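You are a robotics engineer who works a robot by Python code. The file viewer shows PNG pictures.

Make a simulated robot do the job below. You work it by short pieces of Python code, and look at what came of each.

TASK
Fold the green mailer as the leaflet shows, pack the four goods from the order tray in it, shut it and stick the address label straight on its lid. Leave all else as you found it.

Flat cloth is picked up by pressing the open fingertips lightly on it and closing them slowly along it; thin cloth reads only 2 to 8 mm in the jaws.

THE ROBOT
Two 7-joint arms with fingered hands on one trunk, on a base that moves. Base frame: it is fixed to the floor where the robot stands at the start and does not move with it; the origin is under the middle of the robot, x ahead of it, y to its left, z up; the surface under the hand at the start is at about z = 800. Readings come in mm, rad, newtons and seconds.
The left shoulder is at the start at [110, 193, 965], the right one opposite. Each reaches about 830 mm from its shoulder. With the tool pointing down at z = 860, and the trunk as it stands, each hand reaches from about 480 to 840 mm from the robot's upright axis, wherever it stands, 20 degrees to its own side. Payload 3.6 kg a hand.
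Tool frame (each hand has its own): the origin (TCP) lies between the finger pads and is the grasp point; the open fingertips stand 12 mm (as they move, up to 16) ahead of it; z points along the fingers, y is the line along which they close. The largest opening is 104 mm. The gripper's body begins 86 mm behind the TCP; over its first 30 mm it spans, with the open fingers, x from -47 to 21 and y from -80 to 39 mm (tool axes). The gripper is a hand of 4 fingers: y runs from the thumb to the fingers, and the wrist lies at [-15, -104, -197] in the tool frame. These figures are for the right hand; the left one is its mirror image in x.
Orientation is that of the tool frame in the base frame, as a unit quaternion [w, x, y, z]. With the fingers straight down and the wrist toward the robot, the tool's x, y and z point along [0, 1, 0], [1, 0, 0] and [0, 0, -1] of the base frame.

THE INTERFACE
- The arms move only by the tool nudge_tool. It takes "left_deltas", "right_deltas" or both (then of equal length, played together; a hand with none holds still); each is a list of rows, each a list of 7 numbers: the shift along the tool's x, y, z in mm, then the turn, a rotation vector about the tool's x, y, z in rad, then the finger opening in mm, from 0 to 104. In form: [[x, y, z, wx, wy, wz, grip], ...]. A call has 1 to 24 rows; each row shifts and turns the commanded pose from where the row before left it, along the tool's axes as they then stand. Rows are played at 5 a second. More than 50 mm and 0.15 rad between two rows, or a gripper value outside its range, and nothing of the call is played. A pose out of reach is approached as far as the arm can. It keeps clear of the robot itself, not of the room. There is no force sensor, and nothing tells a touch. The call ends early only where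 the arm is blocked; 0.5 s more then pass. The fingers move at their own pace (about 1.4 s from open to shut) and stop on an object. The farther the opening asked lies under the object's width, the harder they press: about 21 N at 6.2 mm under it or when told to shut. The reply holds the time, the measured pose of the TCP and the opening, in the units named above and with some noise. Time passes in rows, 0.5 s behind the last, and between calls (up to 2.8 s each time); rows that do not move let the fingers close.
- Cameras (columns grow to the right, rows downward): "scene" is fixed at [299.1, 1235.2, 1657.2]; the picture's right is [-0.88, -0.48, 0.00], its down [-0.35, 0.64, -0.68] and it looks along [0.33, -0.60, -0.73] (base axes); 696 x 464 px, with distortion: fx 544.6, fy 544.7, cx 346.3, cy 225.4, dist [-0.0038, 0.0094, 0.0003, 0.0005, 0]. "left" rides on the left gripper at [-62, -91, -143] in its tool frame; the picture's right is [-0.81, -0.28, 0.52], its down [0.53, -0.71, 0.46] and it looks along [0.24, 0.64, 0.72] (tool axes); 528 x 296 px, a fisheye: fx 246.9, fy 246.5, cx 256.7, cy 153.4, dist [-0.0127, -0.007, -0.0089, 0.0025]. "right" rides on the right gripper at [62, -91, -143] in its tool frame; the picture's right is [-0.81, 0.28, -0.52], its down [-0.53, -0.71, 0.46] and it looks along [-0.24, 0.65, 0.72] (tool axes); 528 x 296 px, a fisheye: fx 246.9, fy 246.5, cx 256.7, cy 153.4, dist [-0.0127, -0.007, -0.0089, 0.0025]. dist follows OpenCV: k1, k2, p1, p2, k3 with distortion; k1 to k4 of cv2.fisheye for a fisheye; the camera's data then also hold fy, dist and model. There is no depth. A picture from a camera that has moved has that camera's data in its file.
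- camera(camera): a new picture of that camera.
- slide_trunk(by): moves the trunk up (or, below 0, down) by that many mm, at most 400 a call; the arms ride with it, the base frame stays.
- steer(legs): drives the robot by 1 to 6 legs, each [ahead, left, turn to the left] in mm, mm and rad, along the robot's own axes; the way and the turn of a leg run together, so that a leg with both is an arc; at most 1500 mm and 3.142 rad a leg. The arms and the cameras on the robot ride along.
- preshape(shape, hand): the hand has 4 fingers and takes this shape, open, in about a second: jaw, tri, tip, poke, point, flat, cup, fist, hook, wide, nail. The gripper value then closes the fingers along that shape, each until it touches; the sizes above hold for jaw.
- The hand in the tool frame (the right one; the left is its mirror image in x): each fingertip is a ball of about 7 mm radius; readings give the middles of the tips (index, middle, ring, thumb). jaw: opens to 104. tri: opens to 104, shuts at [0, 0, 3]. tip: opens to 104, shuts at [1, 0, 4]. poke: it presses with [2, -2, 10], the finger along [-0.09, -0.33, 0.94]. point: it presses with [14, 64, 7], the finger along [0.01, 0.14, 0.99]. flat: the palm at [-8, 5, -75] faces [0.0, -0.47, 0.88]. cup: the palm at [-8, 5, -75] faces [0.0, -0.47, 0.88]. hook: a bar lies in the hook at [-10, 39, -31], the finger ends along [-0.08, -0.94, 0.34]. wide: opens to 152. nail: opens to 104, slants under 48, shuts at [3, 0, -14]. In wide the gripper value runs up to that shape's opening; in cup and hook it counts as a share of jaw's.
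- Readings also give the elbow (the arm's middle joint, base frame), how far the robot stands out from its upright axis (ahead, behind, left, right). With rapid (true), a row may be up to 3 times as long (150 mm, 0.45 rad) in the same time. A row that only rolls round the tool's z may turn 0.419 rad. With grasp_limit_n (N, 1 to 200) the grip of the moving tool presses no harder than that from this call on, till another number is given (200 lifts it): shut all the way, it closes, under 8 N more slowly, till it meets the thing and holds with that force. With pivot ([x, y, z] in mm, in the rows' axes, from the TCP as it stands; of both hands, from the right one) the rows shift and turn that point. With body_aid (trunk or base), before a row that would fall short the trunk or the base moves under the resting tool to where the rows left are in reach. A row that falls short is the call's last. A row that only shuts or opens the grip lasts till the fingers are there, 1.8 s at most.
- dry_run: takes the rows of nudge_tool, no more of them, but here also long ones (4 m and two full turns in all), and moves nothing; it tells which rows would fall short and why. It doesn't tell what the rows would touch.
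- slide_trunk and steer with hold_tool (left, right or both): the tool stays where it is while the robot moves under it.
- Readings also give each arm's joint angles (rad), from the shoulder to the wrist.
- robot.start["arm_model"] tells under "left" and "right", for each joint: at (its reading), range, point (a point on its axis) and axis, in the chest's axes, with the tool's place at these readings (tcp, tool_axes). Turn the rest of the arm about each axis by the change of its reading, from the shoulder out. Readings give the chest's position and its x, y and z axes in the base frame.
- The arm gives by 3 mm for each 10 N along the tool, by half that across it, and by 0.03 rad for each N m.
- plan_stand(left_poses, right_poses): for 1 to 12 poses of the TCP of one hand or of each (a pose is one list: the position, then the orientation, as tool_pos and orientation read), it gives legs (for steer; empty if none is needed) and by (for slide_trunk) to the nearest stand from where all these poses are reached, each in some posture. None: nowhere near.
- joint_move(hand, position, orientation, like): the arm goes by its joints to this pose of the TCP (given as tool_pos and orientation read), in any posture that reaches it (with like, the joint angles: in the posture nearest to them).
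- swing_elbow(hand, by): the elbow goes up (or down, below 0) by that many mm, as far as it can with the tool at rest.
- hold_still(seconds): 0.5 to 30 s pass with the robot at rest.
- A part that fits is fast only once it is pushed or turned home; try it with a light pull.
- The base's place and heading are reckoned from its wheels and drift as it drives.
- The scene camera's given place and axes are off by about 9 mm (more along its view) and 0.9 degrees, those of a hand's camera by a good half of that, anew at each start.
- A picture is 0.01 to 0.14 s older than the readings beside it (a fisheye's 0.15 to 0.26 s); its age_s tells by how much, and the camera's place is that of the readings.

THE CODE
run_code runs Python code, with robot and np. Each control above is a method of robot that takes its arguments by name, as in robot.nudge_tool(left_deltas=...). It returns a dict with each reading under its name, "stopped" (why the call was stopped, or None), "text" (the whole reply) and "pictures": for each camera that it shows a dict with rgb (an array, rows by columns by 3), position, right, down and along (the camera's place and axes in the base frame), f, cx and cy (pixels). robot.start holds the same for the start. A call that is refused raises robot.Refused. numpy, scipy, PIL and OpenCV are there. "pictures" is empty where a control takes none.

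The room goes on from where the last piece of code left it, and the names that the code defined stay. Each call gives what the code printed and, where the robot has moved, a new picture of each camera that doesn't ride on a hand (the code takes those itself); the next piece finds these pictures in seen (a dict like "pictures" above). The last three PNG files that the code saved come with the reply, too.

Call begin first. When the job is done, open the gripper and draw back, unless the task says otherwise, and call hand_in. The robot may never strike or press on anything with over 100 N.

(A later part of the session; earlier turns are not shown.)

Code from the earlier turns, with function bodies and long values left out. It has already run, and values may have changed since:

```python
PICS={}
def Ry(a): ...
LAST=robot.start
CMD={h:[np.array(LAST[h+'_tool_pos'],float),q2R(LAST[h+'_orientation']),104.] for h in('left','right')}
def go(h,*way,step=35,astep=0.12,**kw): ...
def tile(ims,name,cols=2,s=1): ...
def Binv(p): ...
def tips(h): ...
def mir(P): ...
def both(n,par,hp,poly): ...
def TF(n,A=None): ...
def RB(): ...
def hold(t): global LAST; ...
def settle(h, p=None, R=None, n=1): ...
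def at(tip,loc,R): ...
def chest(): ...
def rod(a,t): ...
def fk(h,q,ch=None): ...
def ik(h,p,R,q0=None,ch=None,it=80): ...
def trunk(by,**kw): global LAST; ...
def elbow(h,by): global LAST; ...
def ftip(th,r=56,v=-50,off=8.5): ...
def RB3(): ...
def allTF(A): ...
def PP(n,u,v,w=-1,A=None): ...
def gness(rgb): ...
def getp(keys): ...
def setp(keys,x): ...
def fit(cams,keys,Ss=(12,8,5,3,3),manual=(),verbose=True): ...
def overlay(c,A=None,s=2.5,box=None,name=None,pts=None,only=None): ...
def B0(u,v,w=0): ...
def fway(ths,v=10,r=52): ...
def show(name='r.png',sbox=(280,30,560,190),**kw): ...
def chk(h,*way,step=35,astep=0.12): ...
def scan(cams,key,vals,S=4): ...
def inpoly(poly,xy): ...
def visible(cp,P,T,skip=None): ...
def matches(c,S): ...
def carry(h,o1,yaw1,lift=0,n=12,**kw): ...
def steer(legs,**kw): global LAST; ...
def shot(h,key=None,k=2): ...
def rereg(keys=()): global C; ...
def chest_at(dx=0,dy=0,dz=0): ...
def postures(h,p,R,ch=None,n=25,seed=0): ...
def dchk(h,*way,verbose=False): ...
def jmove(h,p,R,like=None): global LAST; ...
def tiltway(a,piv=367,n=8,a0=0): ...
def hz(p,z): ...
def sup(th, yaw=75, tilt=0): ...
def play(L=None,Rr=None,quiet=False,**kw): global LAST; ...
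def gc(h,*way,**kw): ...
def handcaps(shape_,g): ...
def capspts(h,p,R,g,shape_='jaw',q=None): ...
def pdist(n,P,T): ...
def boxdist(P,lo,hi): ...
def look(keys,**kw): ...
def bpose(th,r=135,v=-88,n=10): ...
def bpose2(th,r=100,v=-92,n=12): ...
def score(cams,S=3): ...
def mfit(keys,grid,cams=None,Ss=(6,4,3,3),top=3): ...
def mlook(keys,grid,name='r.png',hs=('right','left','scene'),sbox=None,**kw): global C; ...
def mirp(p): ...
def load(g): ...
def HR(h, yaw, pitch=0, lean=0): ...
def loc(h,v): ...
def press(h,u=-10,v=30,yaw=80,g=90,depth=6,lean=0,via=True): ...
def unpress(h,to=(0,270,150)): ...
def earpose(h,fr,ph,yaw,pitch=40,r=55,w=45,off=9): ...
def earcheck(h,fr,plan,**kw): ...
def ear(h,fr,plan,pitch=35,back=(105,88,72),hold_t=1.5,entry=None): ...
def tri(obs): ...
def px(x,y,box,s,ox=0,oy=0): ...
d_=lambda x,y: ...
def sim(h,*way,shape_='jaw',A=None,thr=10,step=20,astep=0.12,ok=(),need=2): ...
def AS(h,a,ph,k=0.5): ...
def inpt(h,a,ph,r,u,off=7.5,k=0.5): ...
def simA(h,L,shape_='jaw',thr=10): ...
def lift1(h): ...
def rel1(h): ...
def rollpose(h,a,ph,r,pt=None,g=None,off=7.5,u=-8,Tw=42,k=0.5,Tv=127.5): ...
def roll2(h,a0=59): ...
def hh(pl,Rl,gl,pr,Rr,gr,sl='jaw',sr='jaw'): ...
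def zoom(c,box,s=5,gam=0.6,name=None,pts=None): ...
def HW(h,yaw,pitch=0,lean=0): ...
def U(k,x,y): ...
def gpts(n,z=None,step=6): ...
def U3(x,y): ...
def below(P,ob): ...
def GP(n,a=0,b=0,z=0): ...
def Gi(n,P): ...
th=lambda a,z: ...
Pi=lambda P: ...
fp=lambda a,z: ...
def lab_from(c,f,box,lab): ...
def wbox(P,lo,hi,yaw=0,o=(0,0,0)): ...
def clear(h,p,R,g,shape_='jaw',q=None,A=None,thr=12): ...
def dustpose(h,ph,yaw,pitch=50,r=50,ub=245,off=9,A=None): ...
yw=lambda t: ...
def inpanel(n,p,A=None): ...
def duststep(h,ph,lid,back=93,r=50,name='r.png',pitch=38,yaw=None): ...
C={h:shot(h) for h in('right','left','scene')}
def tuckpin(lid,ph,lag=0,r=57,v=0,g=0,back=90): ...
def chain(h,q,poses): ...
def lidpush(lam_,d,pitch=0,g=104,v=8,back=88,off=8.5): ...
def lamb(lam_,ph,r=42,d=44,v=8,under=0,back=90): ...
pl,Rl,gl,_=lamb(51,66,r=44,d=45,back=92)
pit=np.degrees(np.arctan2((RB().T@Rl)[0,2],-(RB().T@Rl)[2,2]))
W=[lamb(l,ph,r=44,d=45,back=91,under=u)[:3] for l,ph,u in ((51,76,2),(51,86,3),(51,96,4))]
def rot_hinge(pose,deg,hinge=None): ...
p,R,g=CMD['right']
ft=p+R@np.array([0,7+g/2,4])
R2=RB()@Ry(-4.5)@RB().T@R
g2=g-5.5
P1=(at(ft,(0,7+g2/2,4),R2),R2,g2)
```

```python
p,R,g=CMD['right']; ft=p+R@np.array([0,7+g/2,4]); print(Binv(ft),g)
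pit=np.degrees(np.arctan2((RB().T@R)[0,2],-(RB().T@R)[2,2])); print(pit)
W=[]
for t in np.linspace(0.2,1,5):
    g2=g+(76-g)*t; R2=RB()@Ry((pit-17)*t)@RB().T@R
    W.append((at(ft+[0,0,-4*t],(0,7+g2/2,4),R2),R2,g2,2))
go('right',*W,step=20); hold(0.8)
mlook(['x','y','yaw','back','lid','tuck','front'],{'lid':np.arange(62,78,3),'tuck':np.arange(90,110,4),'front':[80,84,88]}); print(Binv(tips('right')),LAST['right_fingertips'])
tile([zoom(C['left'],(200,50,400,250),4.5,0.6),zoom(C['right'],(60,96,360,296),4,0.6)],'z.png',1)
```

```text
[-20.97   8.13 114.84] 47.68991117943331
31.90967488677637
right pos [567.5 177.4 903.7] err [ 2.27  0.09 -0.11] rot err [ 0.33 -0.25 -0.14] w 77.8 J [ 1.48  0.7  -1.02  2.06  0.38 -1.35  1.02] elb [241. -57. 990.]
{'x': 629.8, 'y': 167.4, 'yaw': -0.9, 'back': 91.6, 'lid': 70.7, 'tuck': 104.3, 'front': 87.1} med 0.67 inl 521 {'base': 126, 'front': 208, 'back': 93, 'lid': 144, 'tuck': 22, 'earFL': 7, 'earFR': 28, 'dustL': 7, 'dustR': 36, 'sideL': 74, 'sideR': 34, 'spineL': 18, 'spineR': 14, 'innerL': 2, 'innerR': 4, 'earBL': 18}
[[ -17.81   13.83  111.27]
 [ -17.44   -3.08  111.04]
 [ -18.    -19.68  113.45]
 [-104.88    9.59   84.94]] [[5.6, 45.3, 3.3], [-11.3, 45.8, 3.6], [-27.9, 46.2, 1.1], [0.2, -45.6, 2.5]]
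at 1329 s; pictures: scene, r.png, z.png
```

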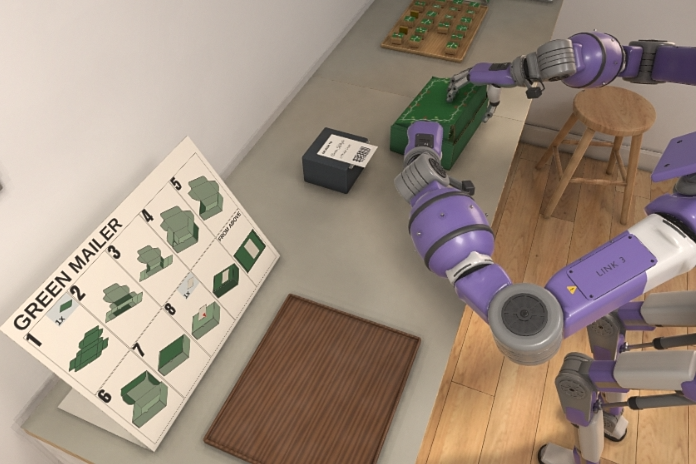

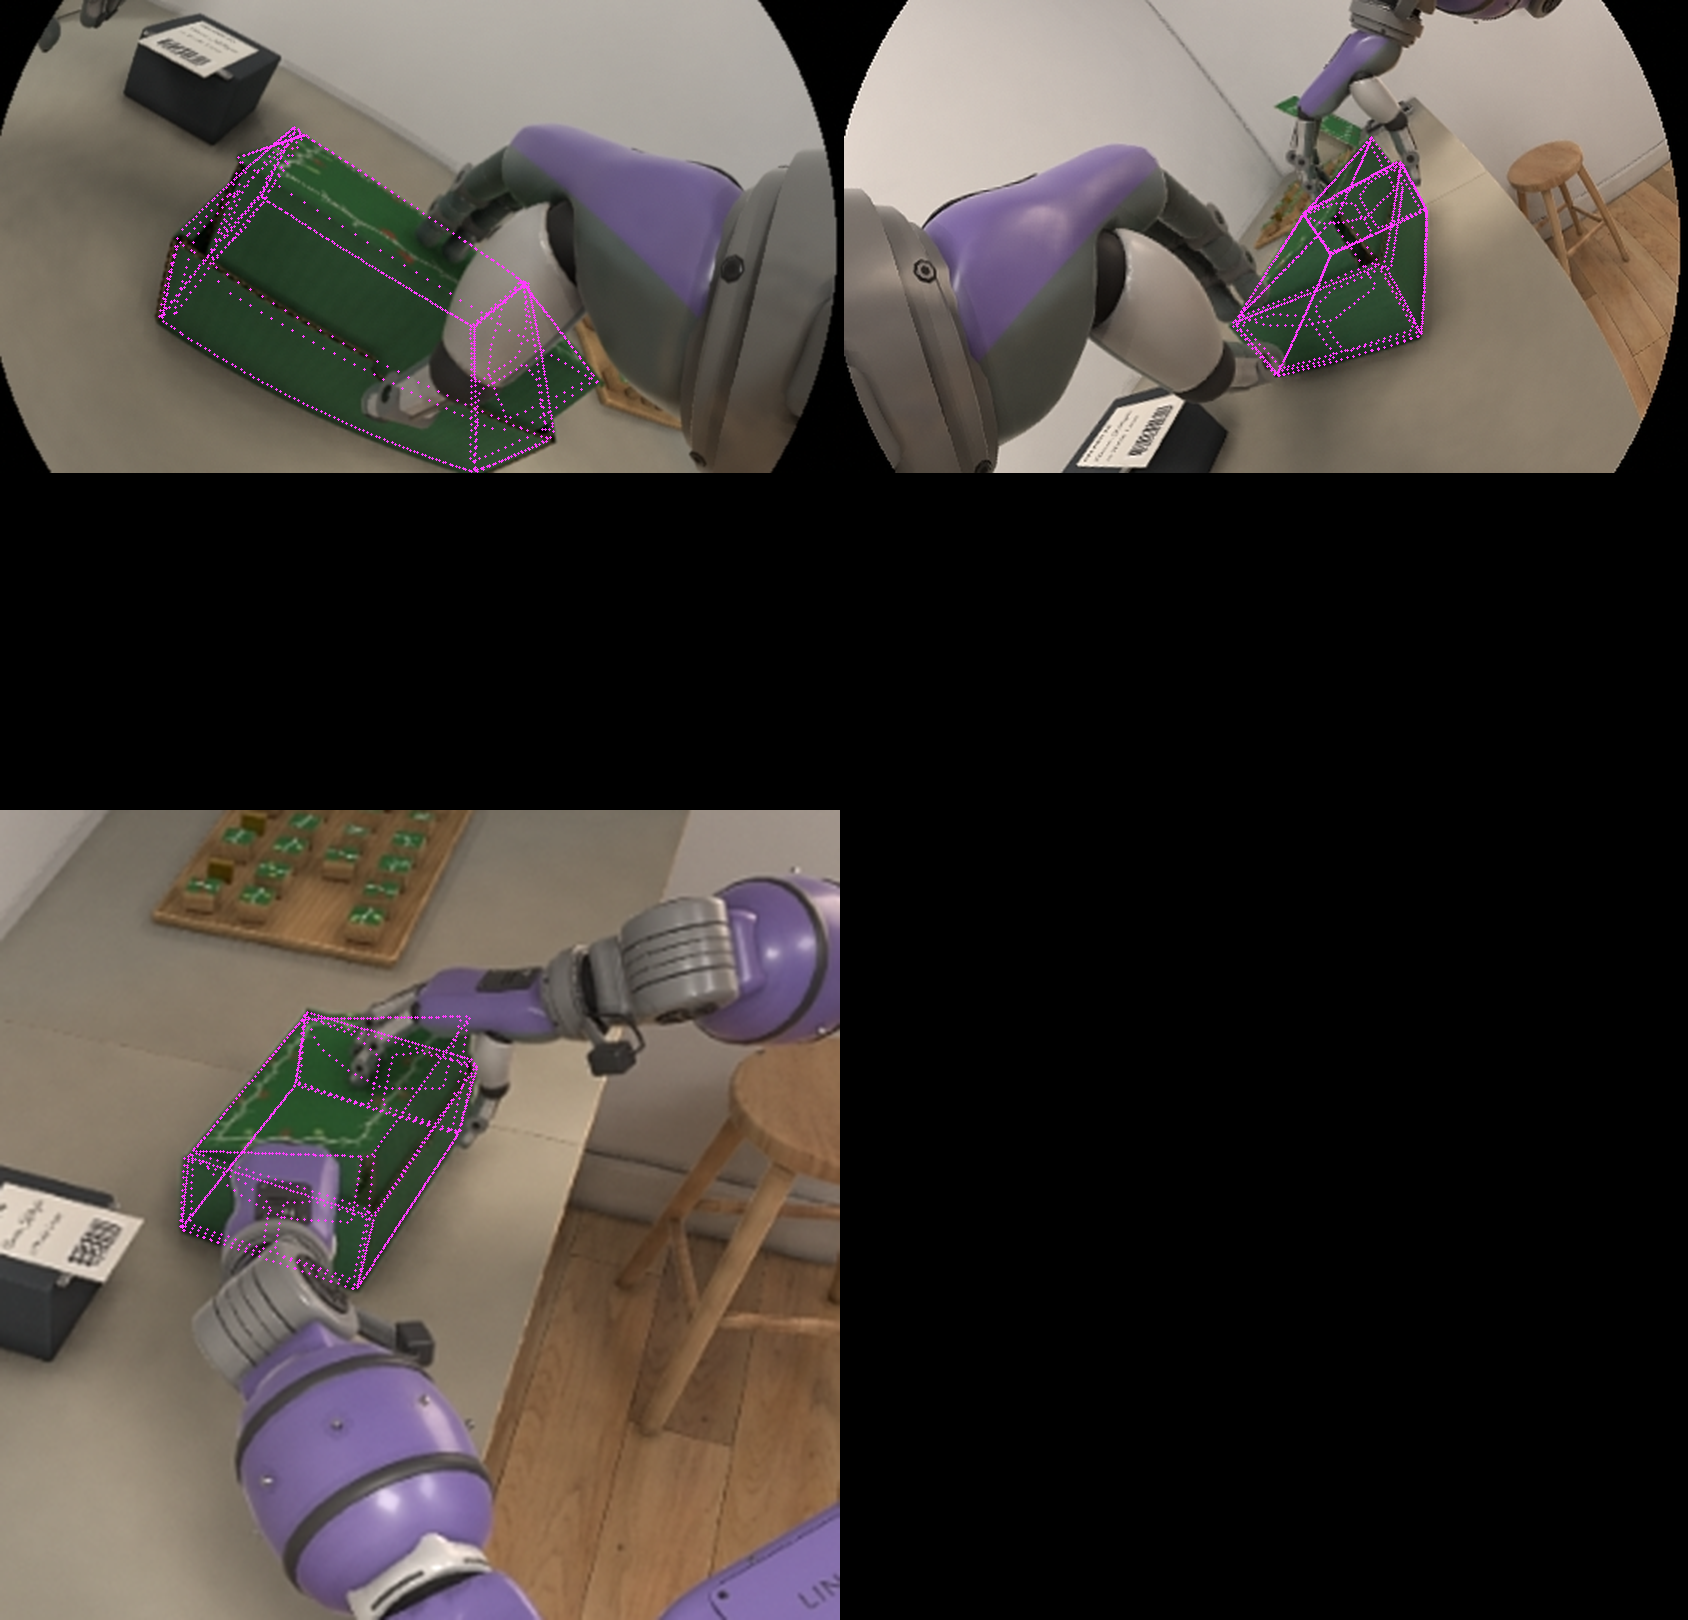

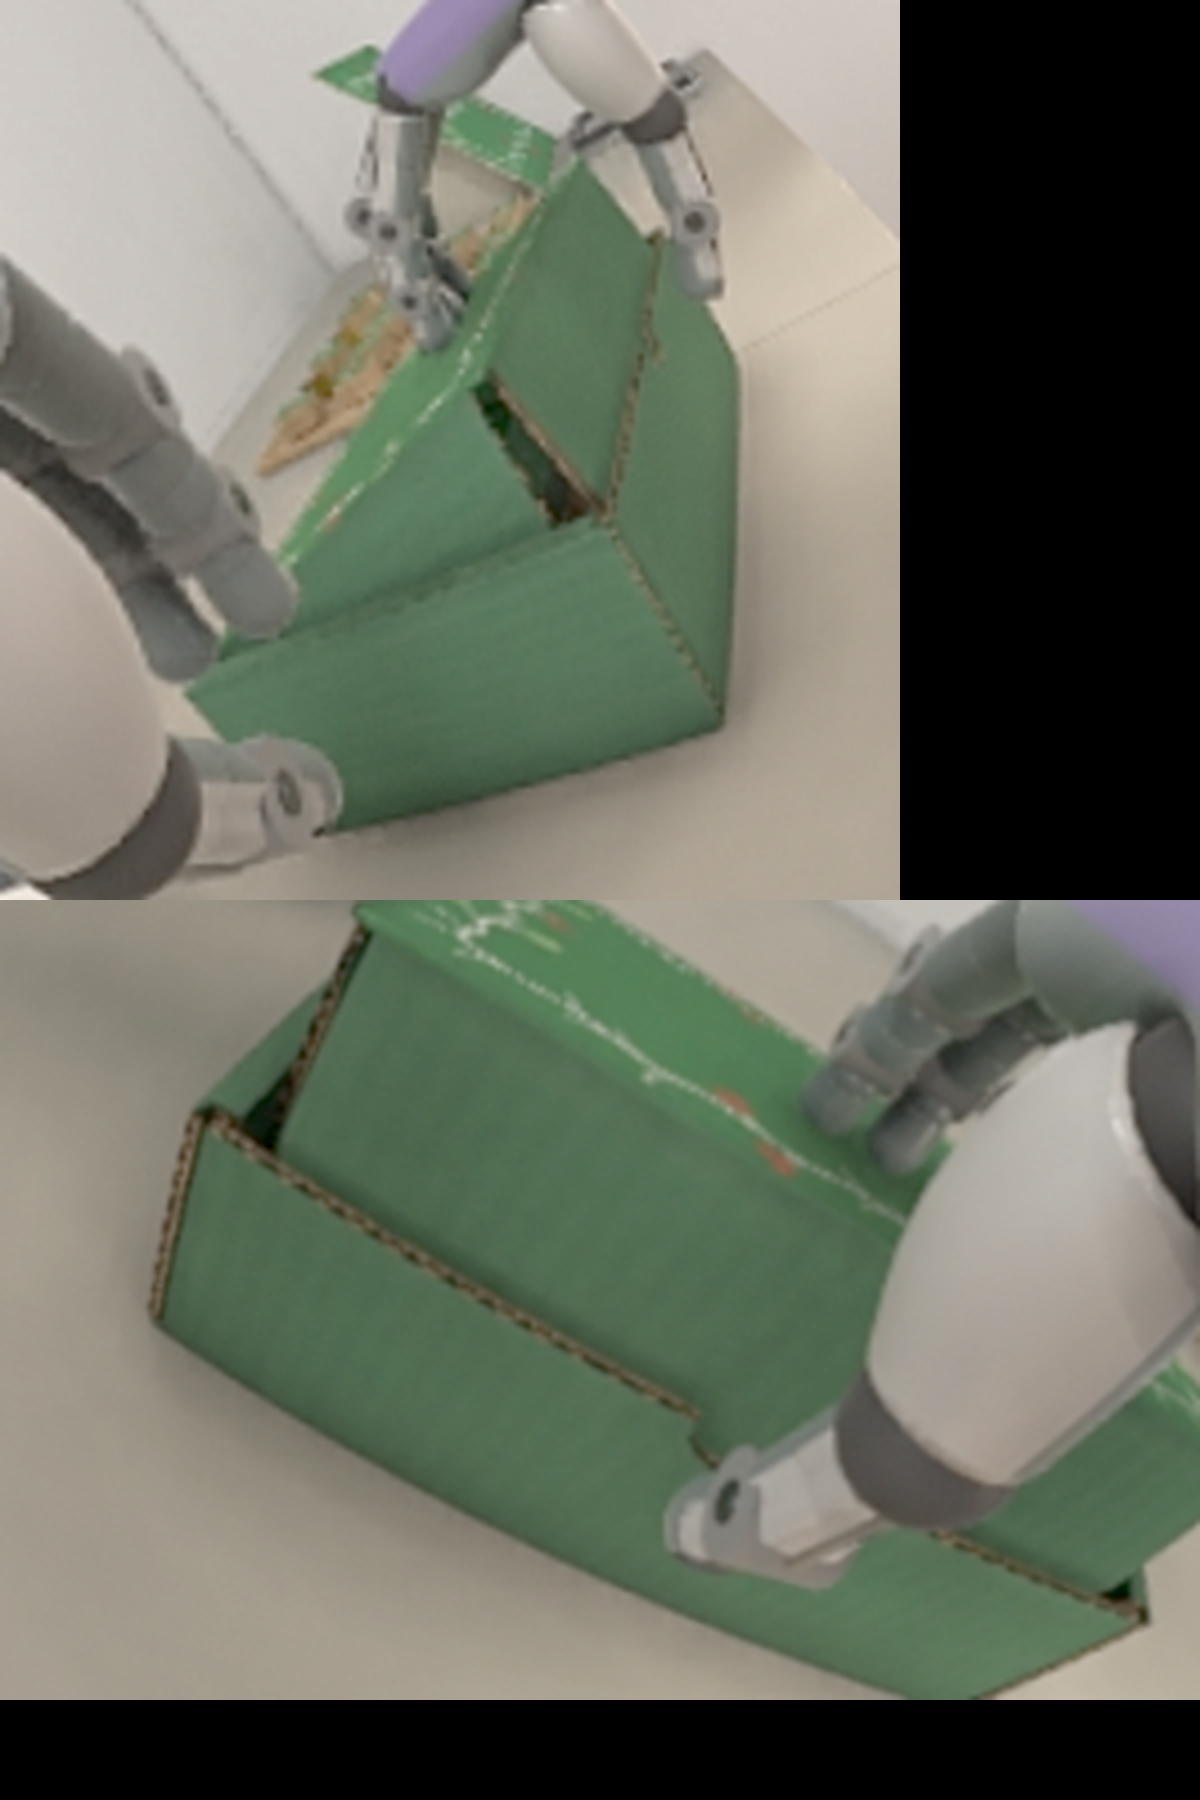

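```python
P2=tuple(CMD['right']); hp=PP('back',150,0,-1)
ft=P2[0]+P2[1]@np.array([0,7+P2[2]/2,4])
def presspose(a):
    Q=RB()@Ry(-a)@RB().T; f=hp+Q@(ft-hp); return at(f,(0,7+P2[2]/2,4),P2[1]),P2[1]
print(Binv(presspose(18)[0]+P2[1]@np.array([0,7+P2[2]/2,4])))
go('right',*[presspose(a) for a in (3,6,9,12,15,18)],step=4); hold(0.8)
mlook(['x','y','yaw','back','lid','front'],{'lid':np.arange(80,94,3),'tuck':[90]}); print(Binv(tips('right')))
tile([zoom(C['left'],(200,50,400,250),4.5,0.6),zoom(C['right'],(60,46,360,246),4,0.6)],'z.png',1)
```

```text
[-27.82   8.46  79.44]
right pos [561.2 179.9 871.5] err [ 3.31  2.47 -0.91] rot err [ 0.27 -0.17 -0.31] w 74.8 J [ 1.4   0.71 -1.04  2.05  0.3  -1.3   1.04] elb [228. -53. 972.]
{'x': 629.6, 'y': 166.6, 'yaw': -1.1, 'back': 91.0, 'lid': 88.6, 'front': 88.2} med 0.59 inl 560 {'base': 120, 'front': 204, 'back': 98, 'lid': 108, 'earFL': 6, 'earFR': 25, 'dustL': 1, 'sideL': 78, 'sideR': 70, 'spineL': 30, 'spineR': 42, 'innerL': 2, 'innerR': 9, 'tuck': 31, 'earBL': 17, 'dustR': 1}
[[ -24.29   17.42   79.97]
 [ -23.27    1.81   79.83]
 [ -24.39  -16.09   82.15]
 [-111.35   12.96   53.64]]
at 1333 s; pictures: scene, r.png, z.png
```

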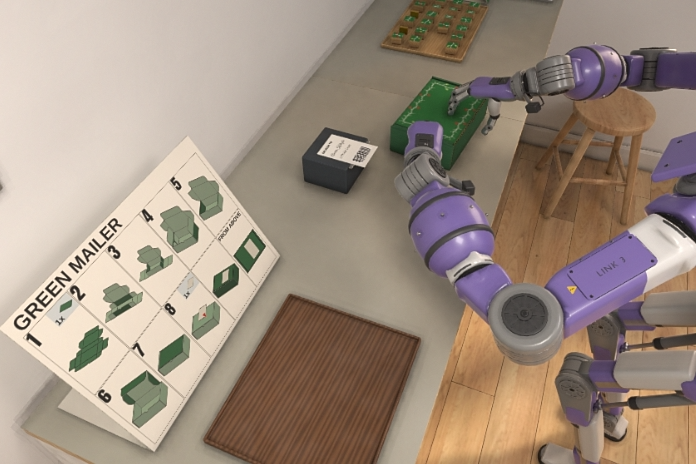

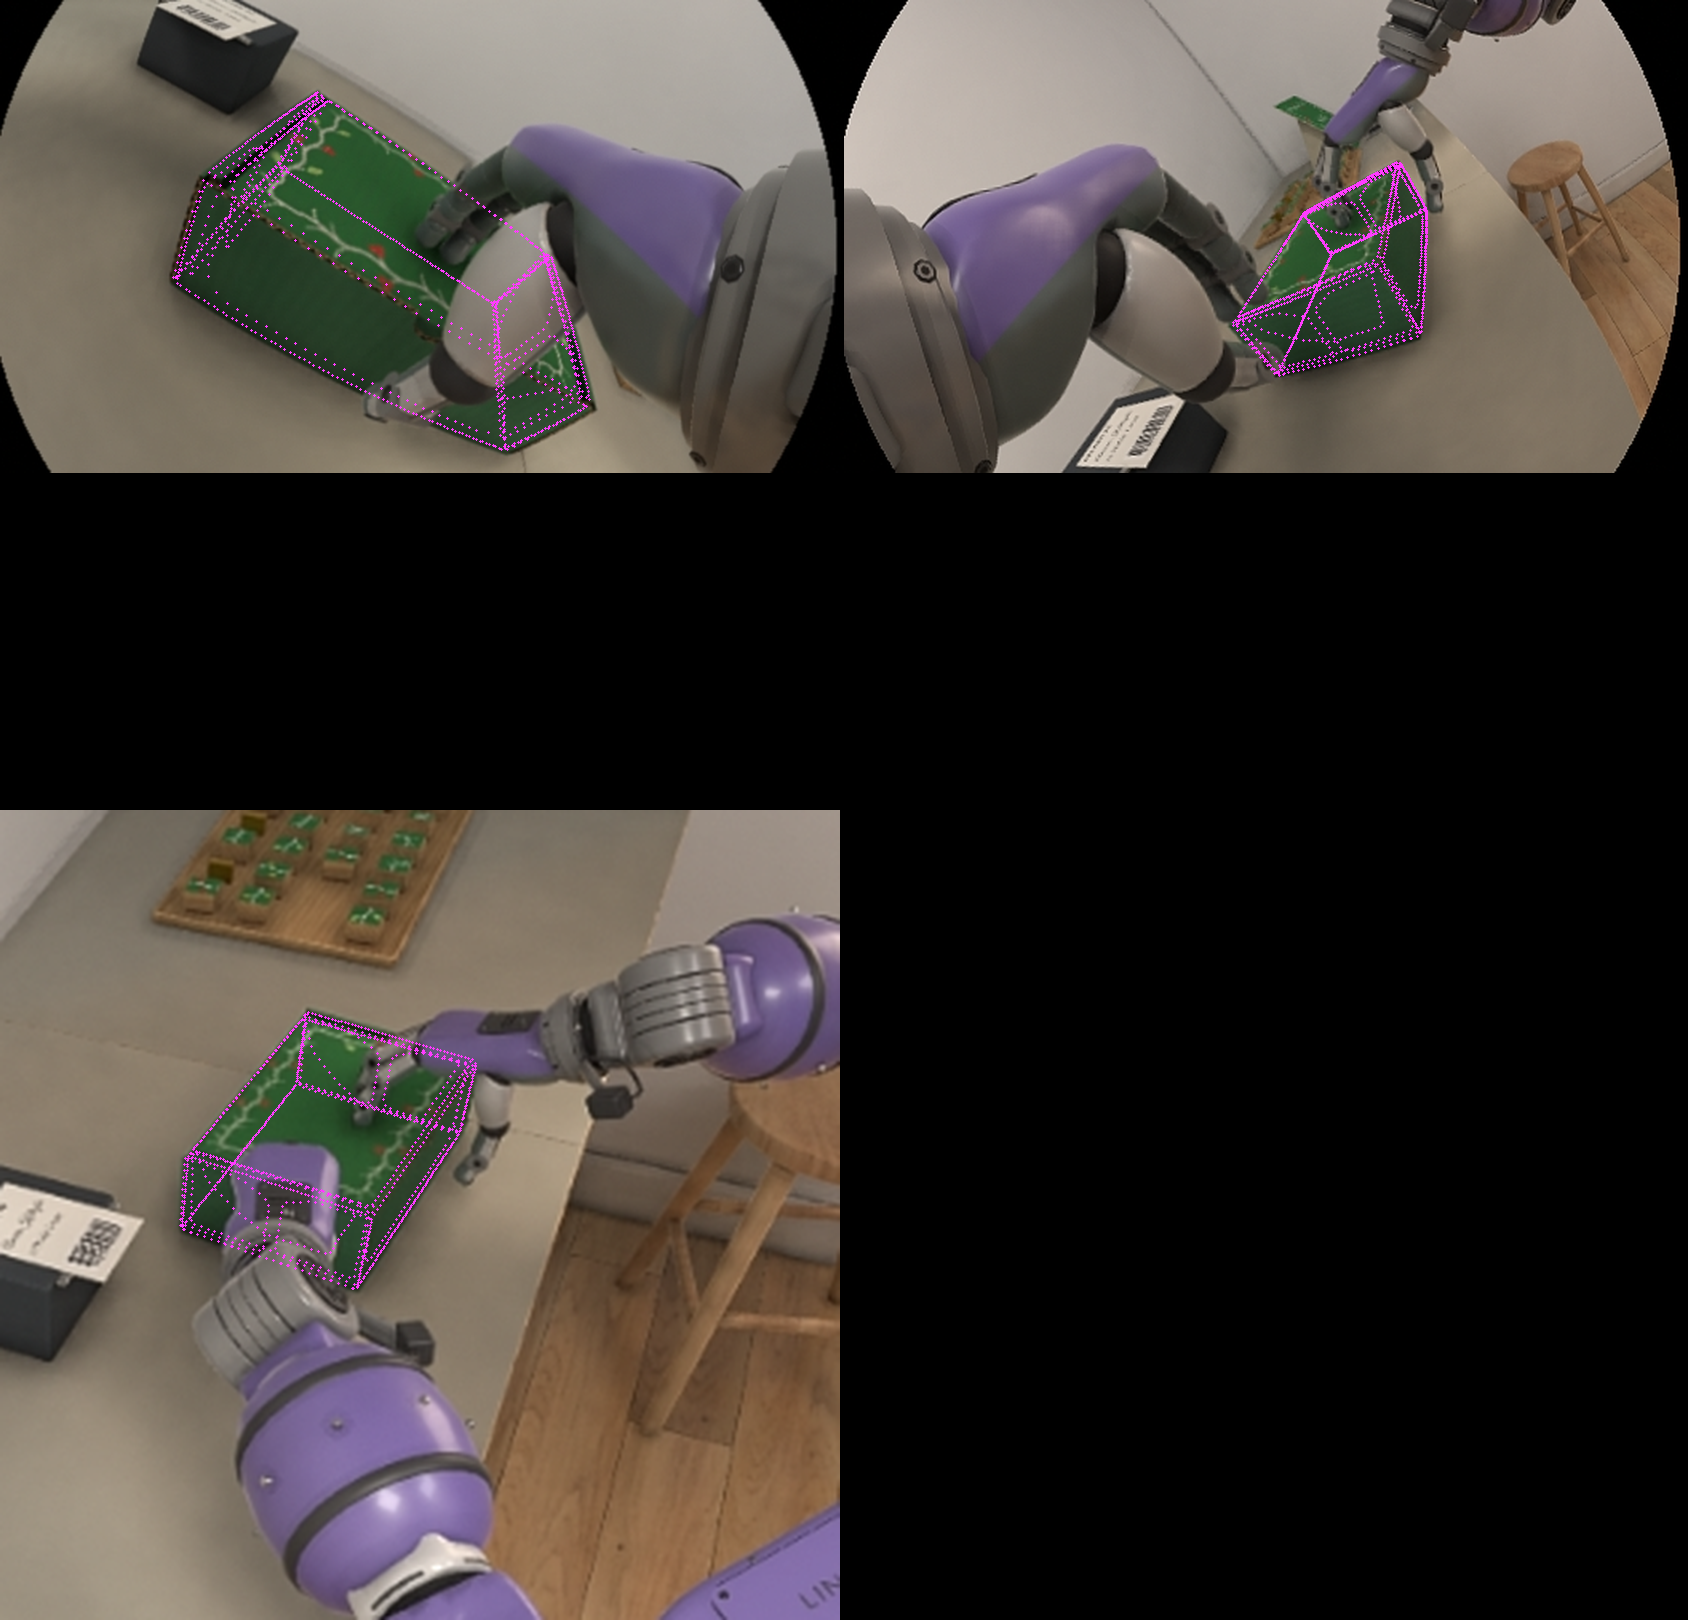

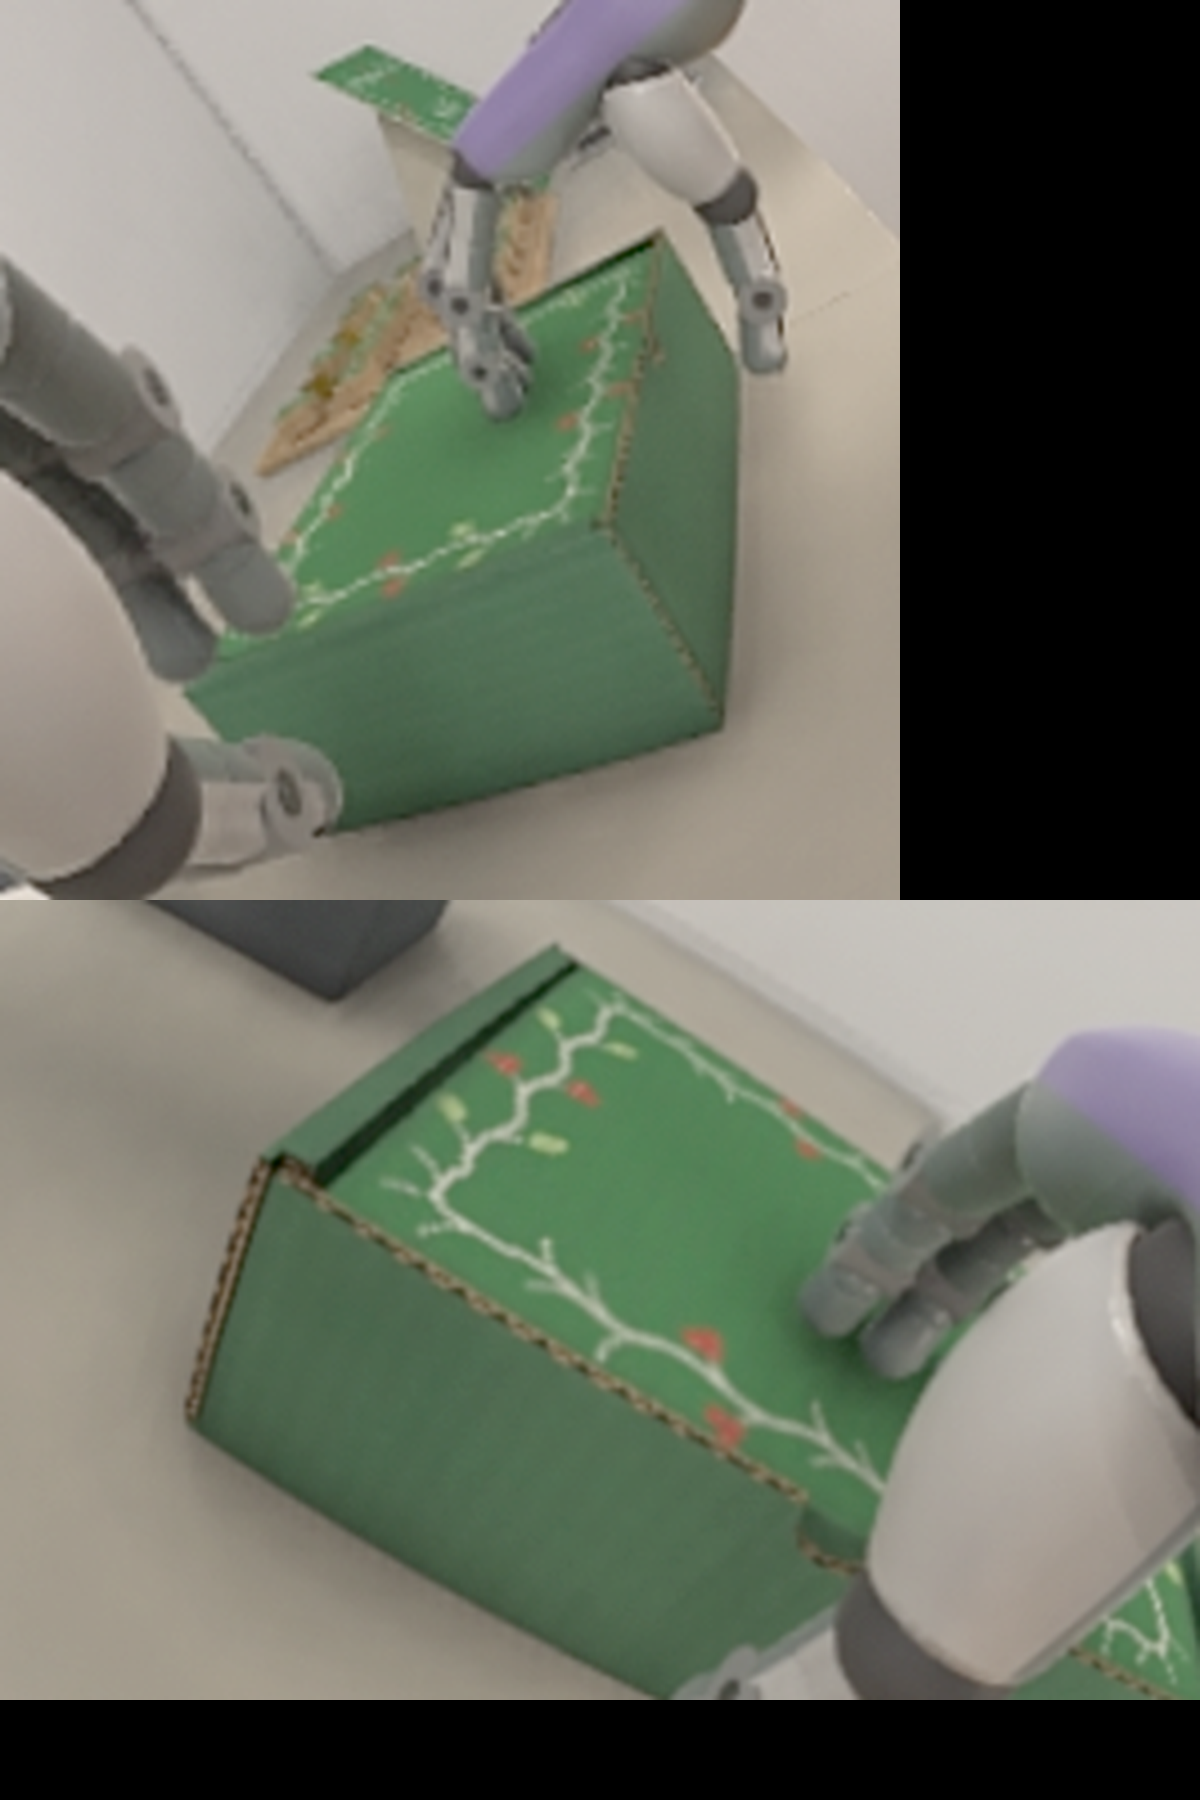

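```python
go('right',(CMD['right'][0]+[0,0,-2.5],None),step=2); hold(2.0)
go('right',(CMD['right'][0]+[0,0,16],None),step=3,quiet=True)
go('right',(CMD['right'][0]+[0,0,40],None),step=10); hold(3.0)
mlook(['x','y','yaw','back','lid','front'],{'lid':np.arange(70,94,3),'tuck':[90]})
tile([zoom(C['left'],(200,50,400,250),4.5,0.6),zoom(C['right'],(60,46,360,246),4,0.6)],'z.png',1)
```

```text
right pos [559.8 179.2 869.9] err [ 1.91  1.77 -0.01] rot err [ 0.24 -0.33 -0.15] w 75.4 J [ 1.4   0.71 -1.04  2.06  0.3  -1.3   1.04] elb [226. -58. 973.]
right pos [557.9 179.9 927.9] err [0.01 2.47 1.99] rot err [ 0.25 -0.17 -0.15] w 74.7 J [ 1.51  0.71 -0.99  2.11  0.43 -1.42  1.01] elb [242. -58. 995.]
{'x': 629.5, 'y': 167.2, 'yaw': -1.1, 'back': 91.1, 'lid': 88.6, 'front': 88.1} med 0.64 inl 626 {'base': 137, 'front': 211, 'back': 103, 'lid': 114, 'earFL': 10, 'earFR': 29, 'sideL': 88, 'sideR': 83, 'spineL': 30, 'spineR': 54, 'innerL': 2, 'innerR': 16, 'tuck': 34, 'earBL': 18}
at 1341 s; pictures: scene, r.png, z.png
```

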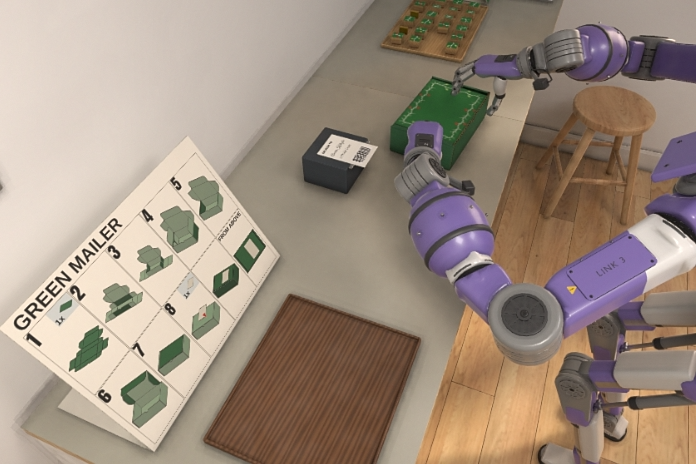

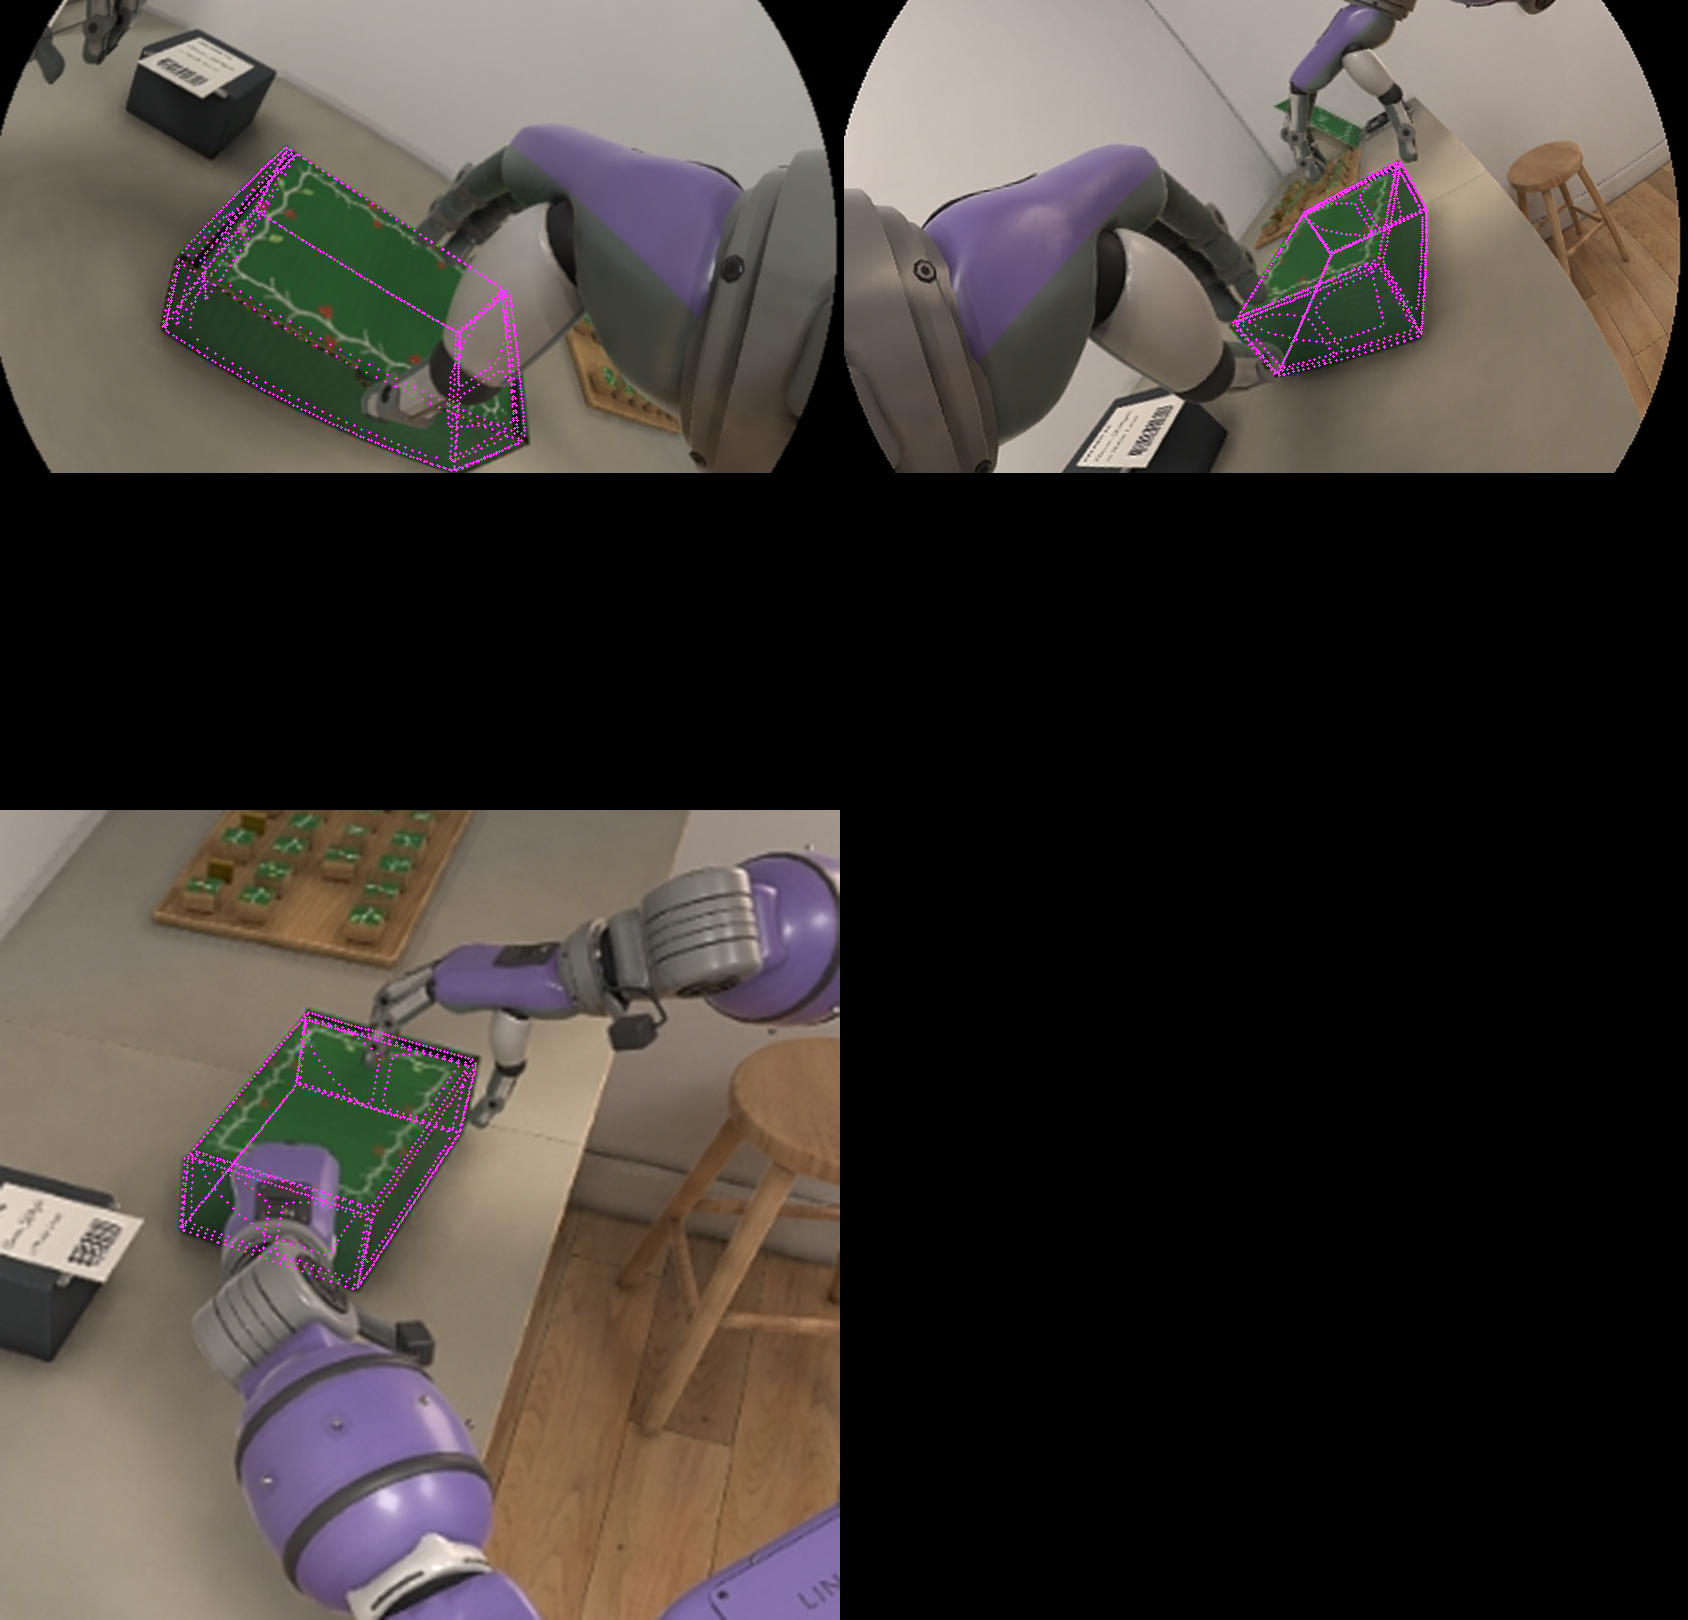

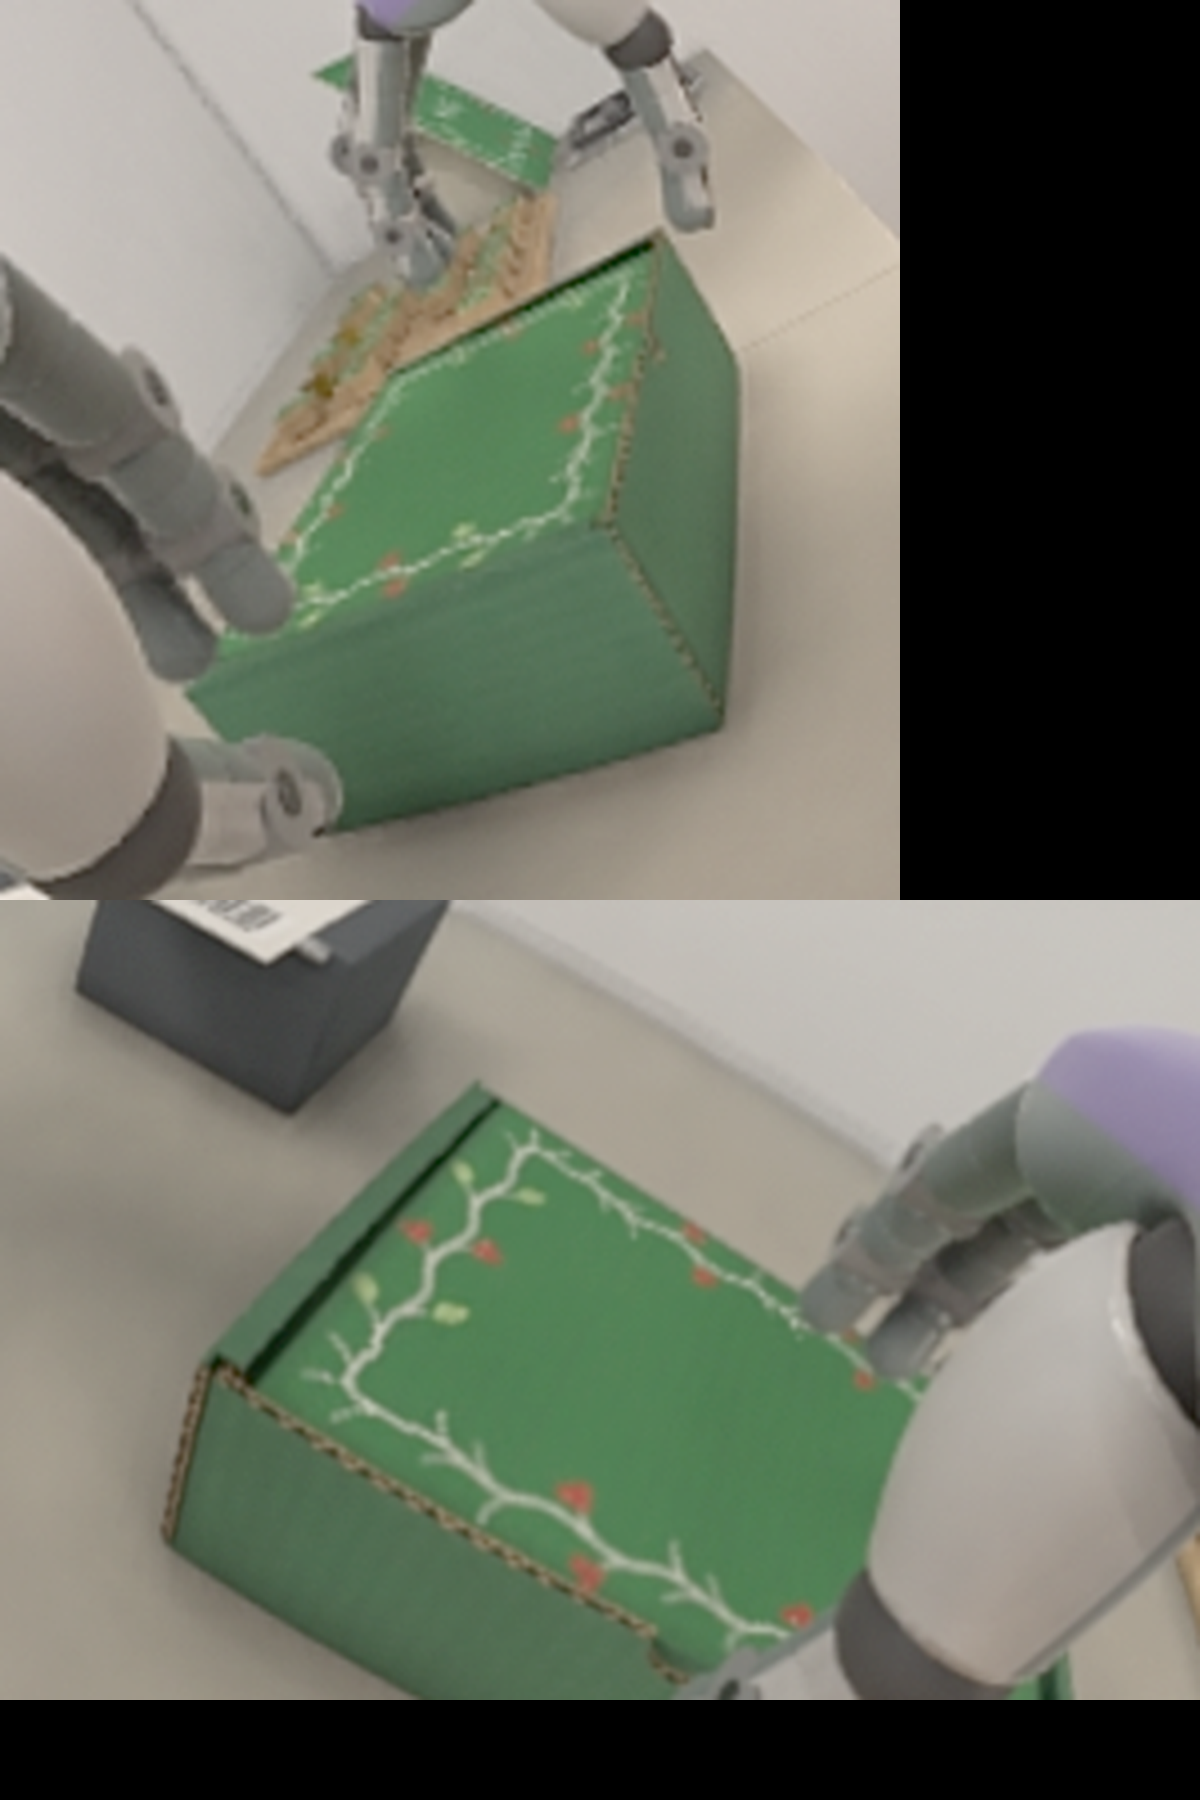

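```python
print(list(PICS.keys()))
c=shot('scene',k=6)
zoom(c,(160,205,290,350),12,name='z.png')
import os; print(sorted(os.listdir('.')))
```

```text
['l0', 'r0', 's0', 'leaf', 'l1', 'l2', 'r1', 'l3', 'r2', 'l4', 'r3', 'l5', 'r4', 's1', 't', 's_tray', 't0', 't1', 't2', 't3', 'p1', 'p2', 'p3', 'p4', 'p5', 'p6', 'p7', 'p8', 'p9', 'lf1', 'p10']
['.link', '.mark', '.new', '.shown', 'a.png', 'l.png', 'l2.png', 'now.json', 'o.png', 'pics', 'printed.txt', 'r.png', 's.png', 'z.png', 'z1.png', 'z2.png', 'z3.png']
at 1341 s; pictures: z.png
```

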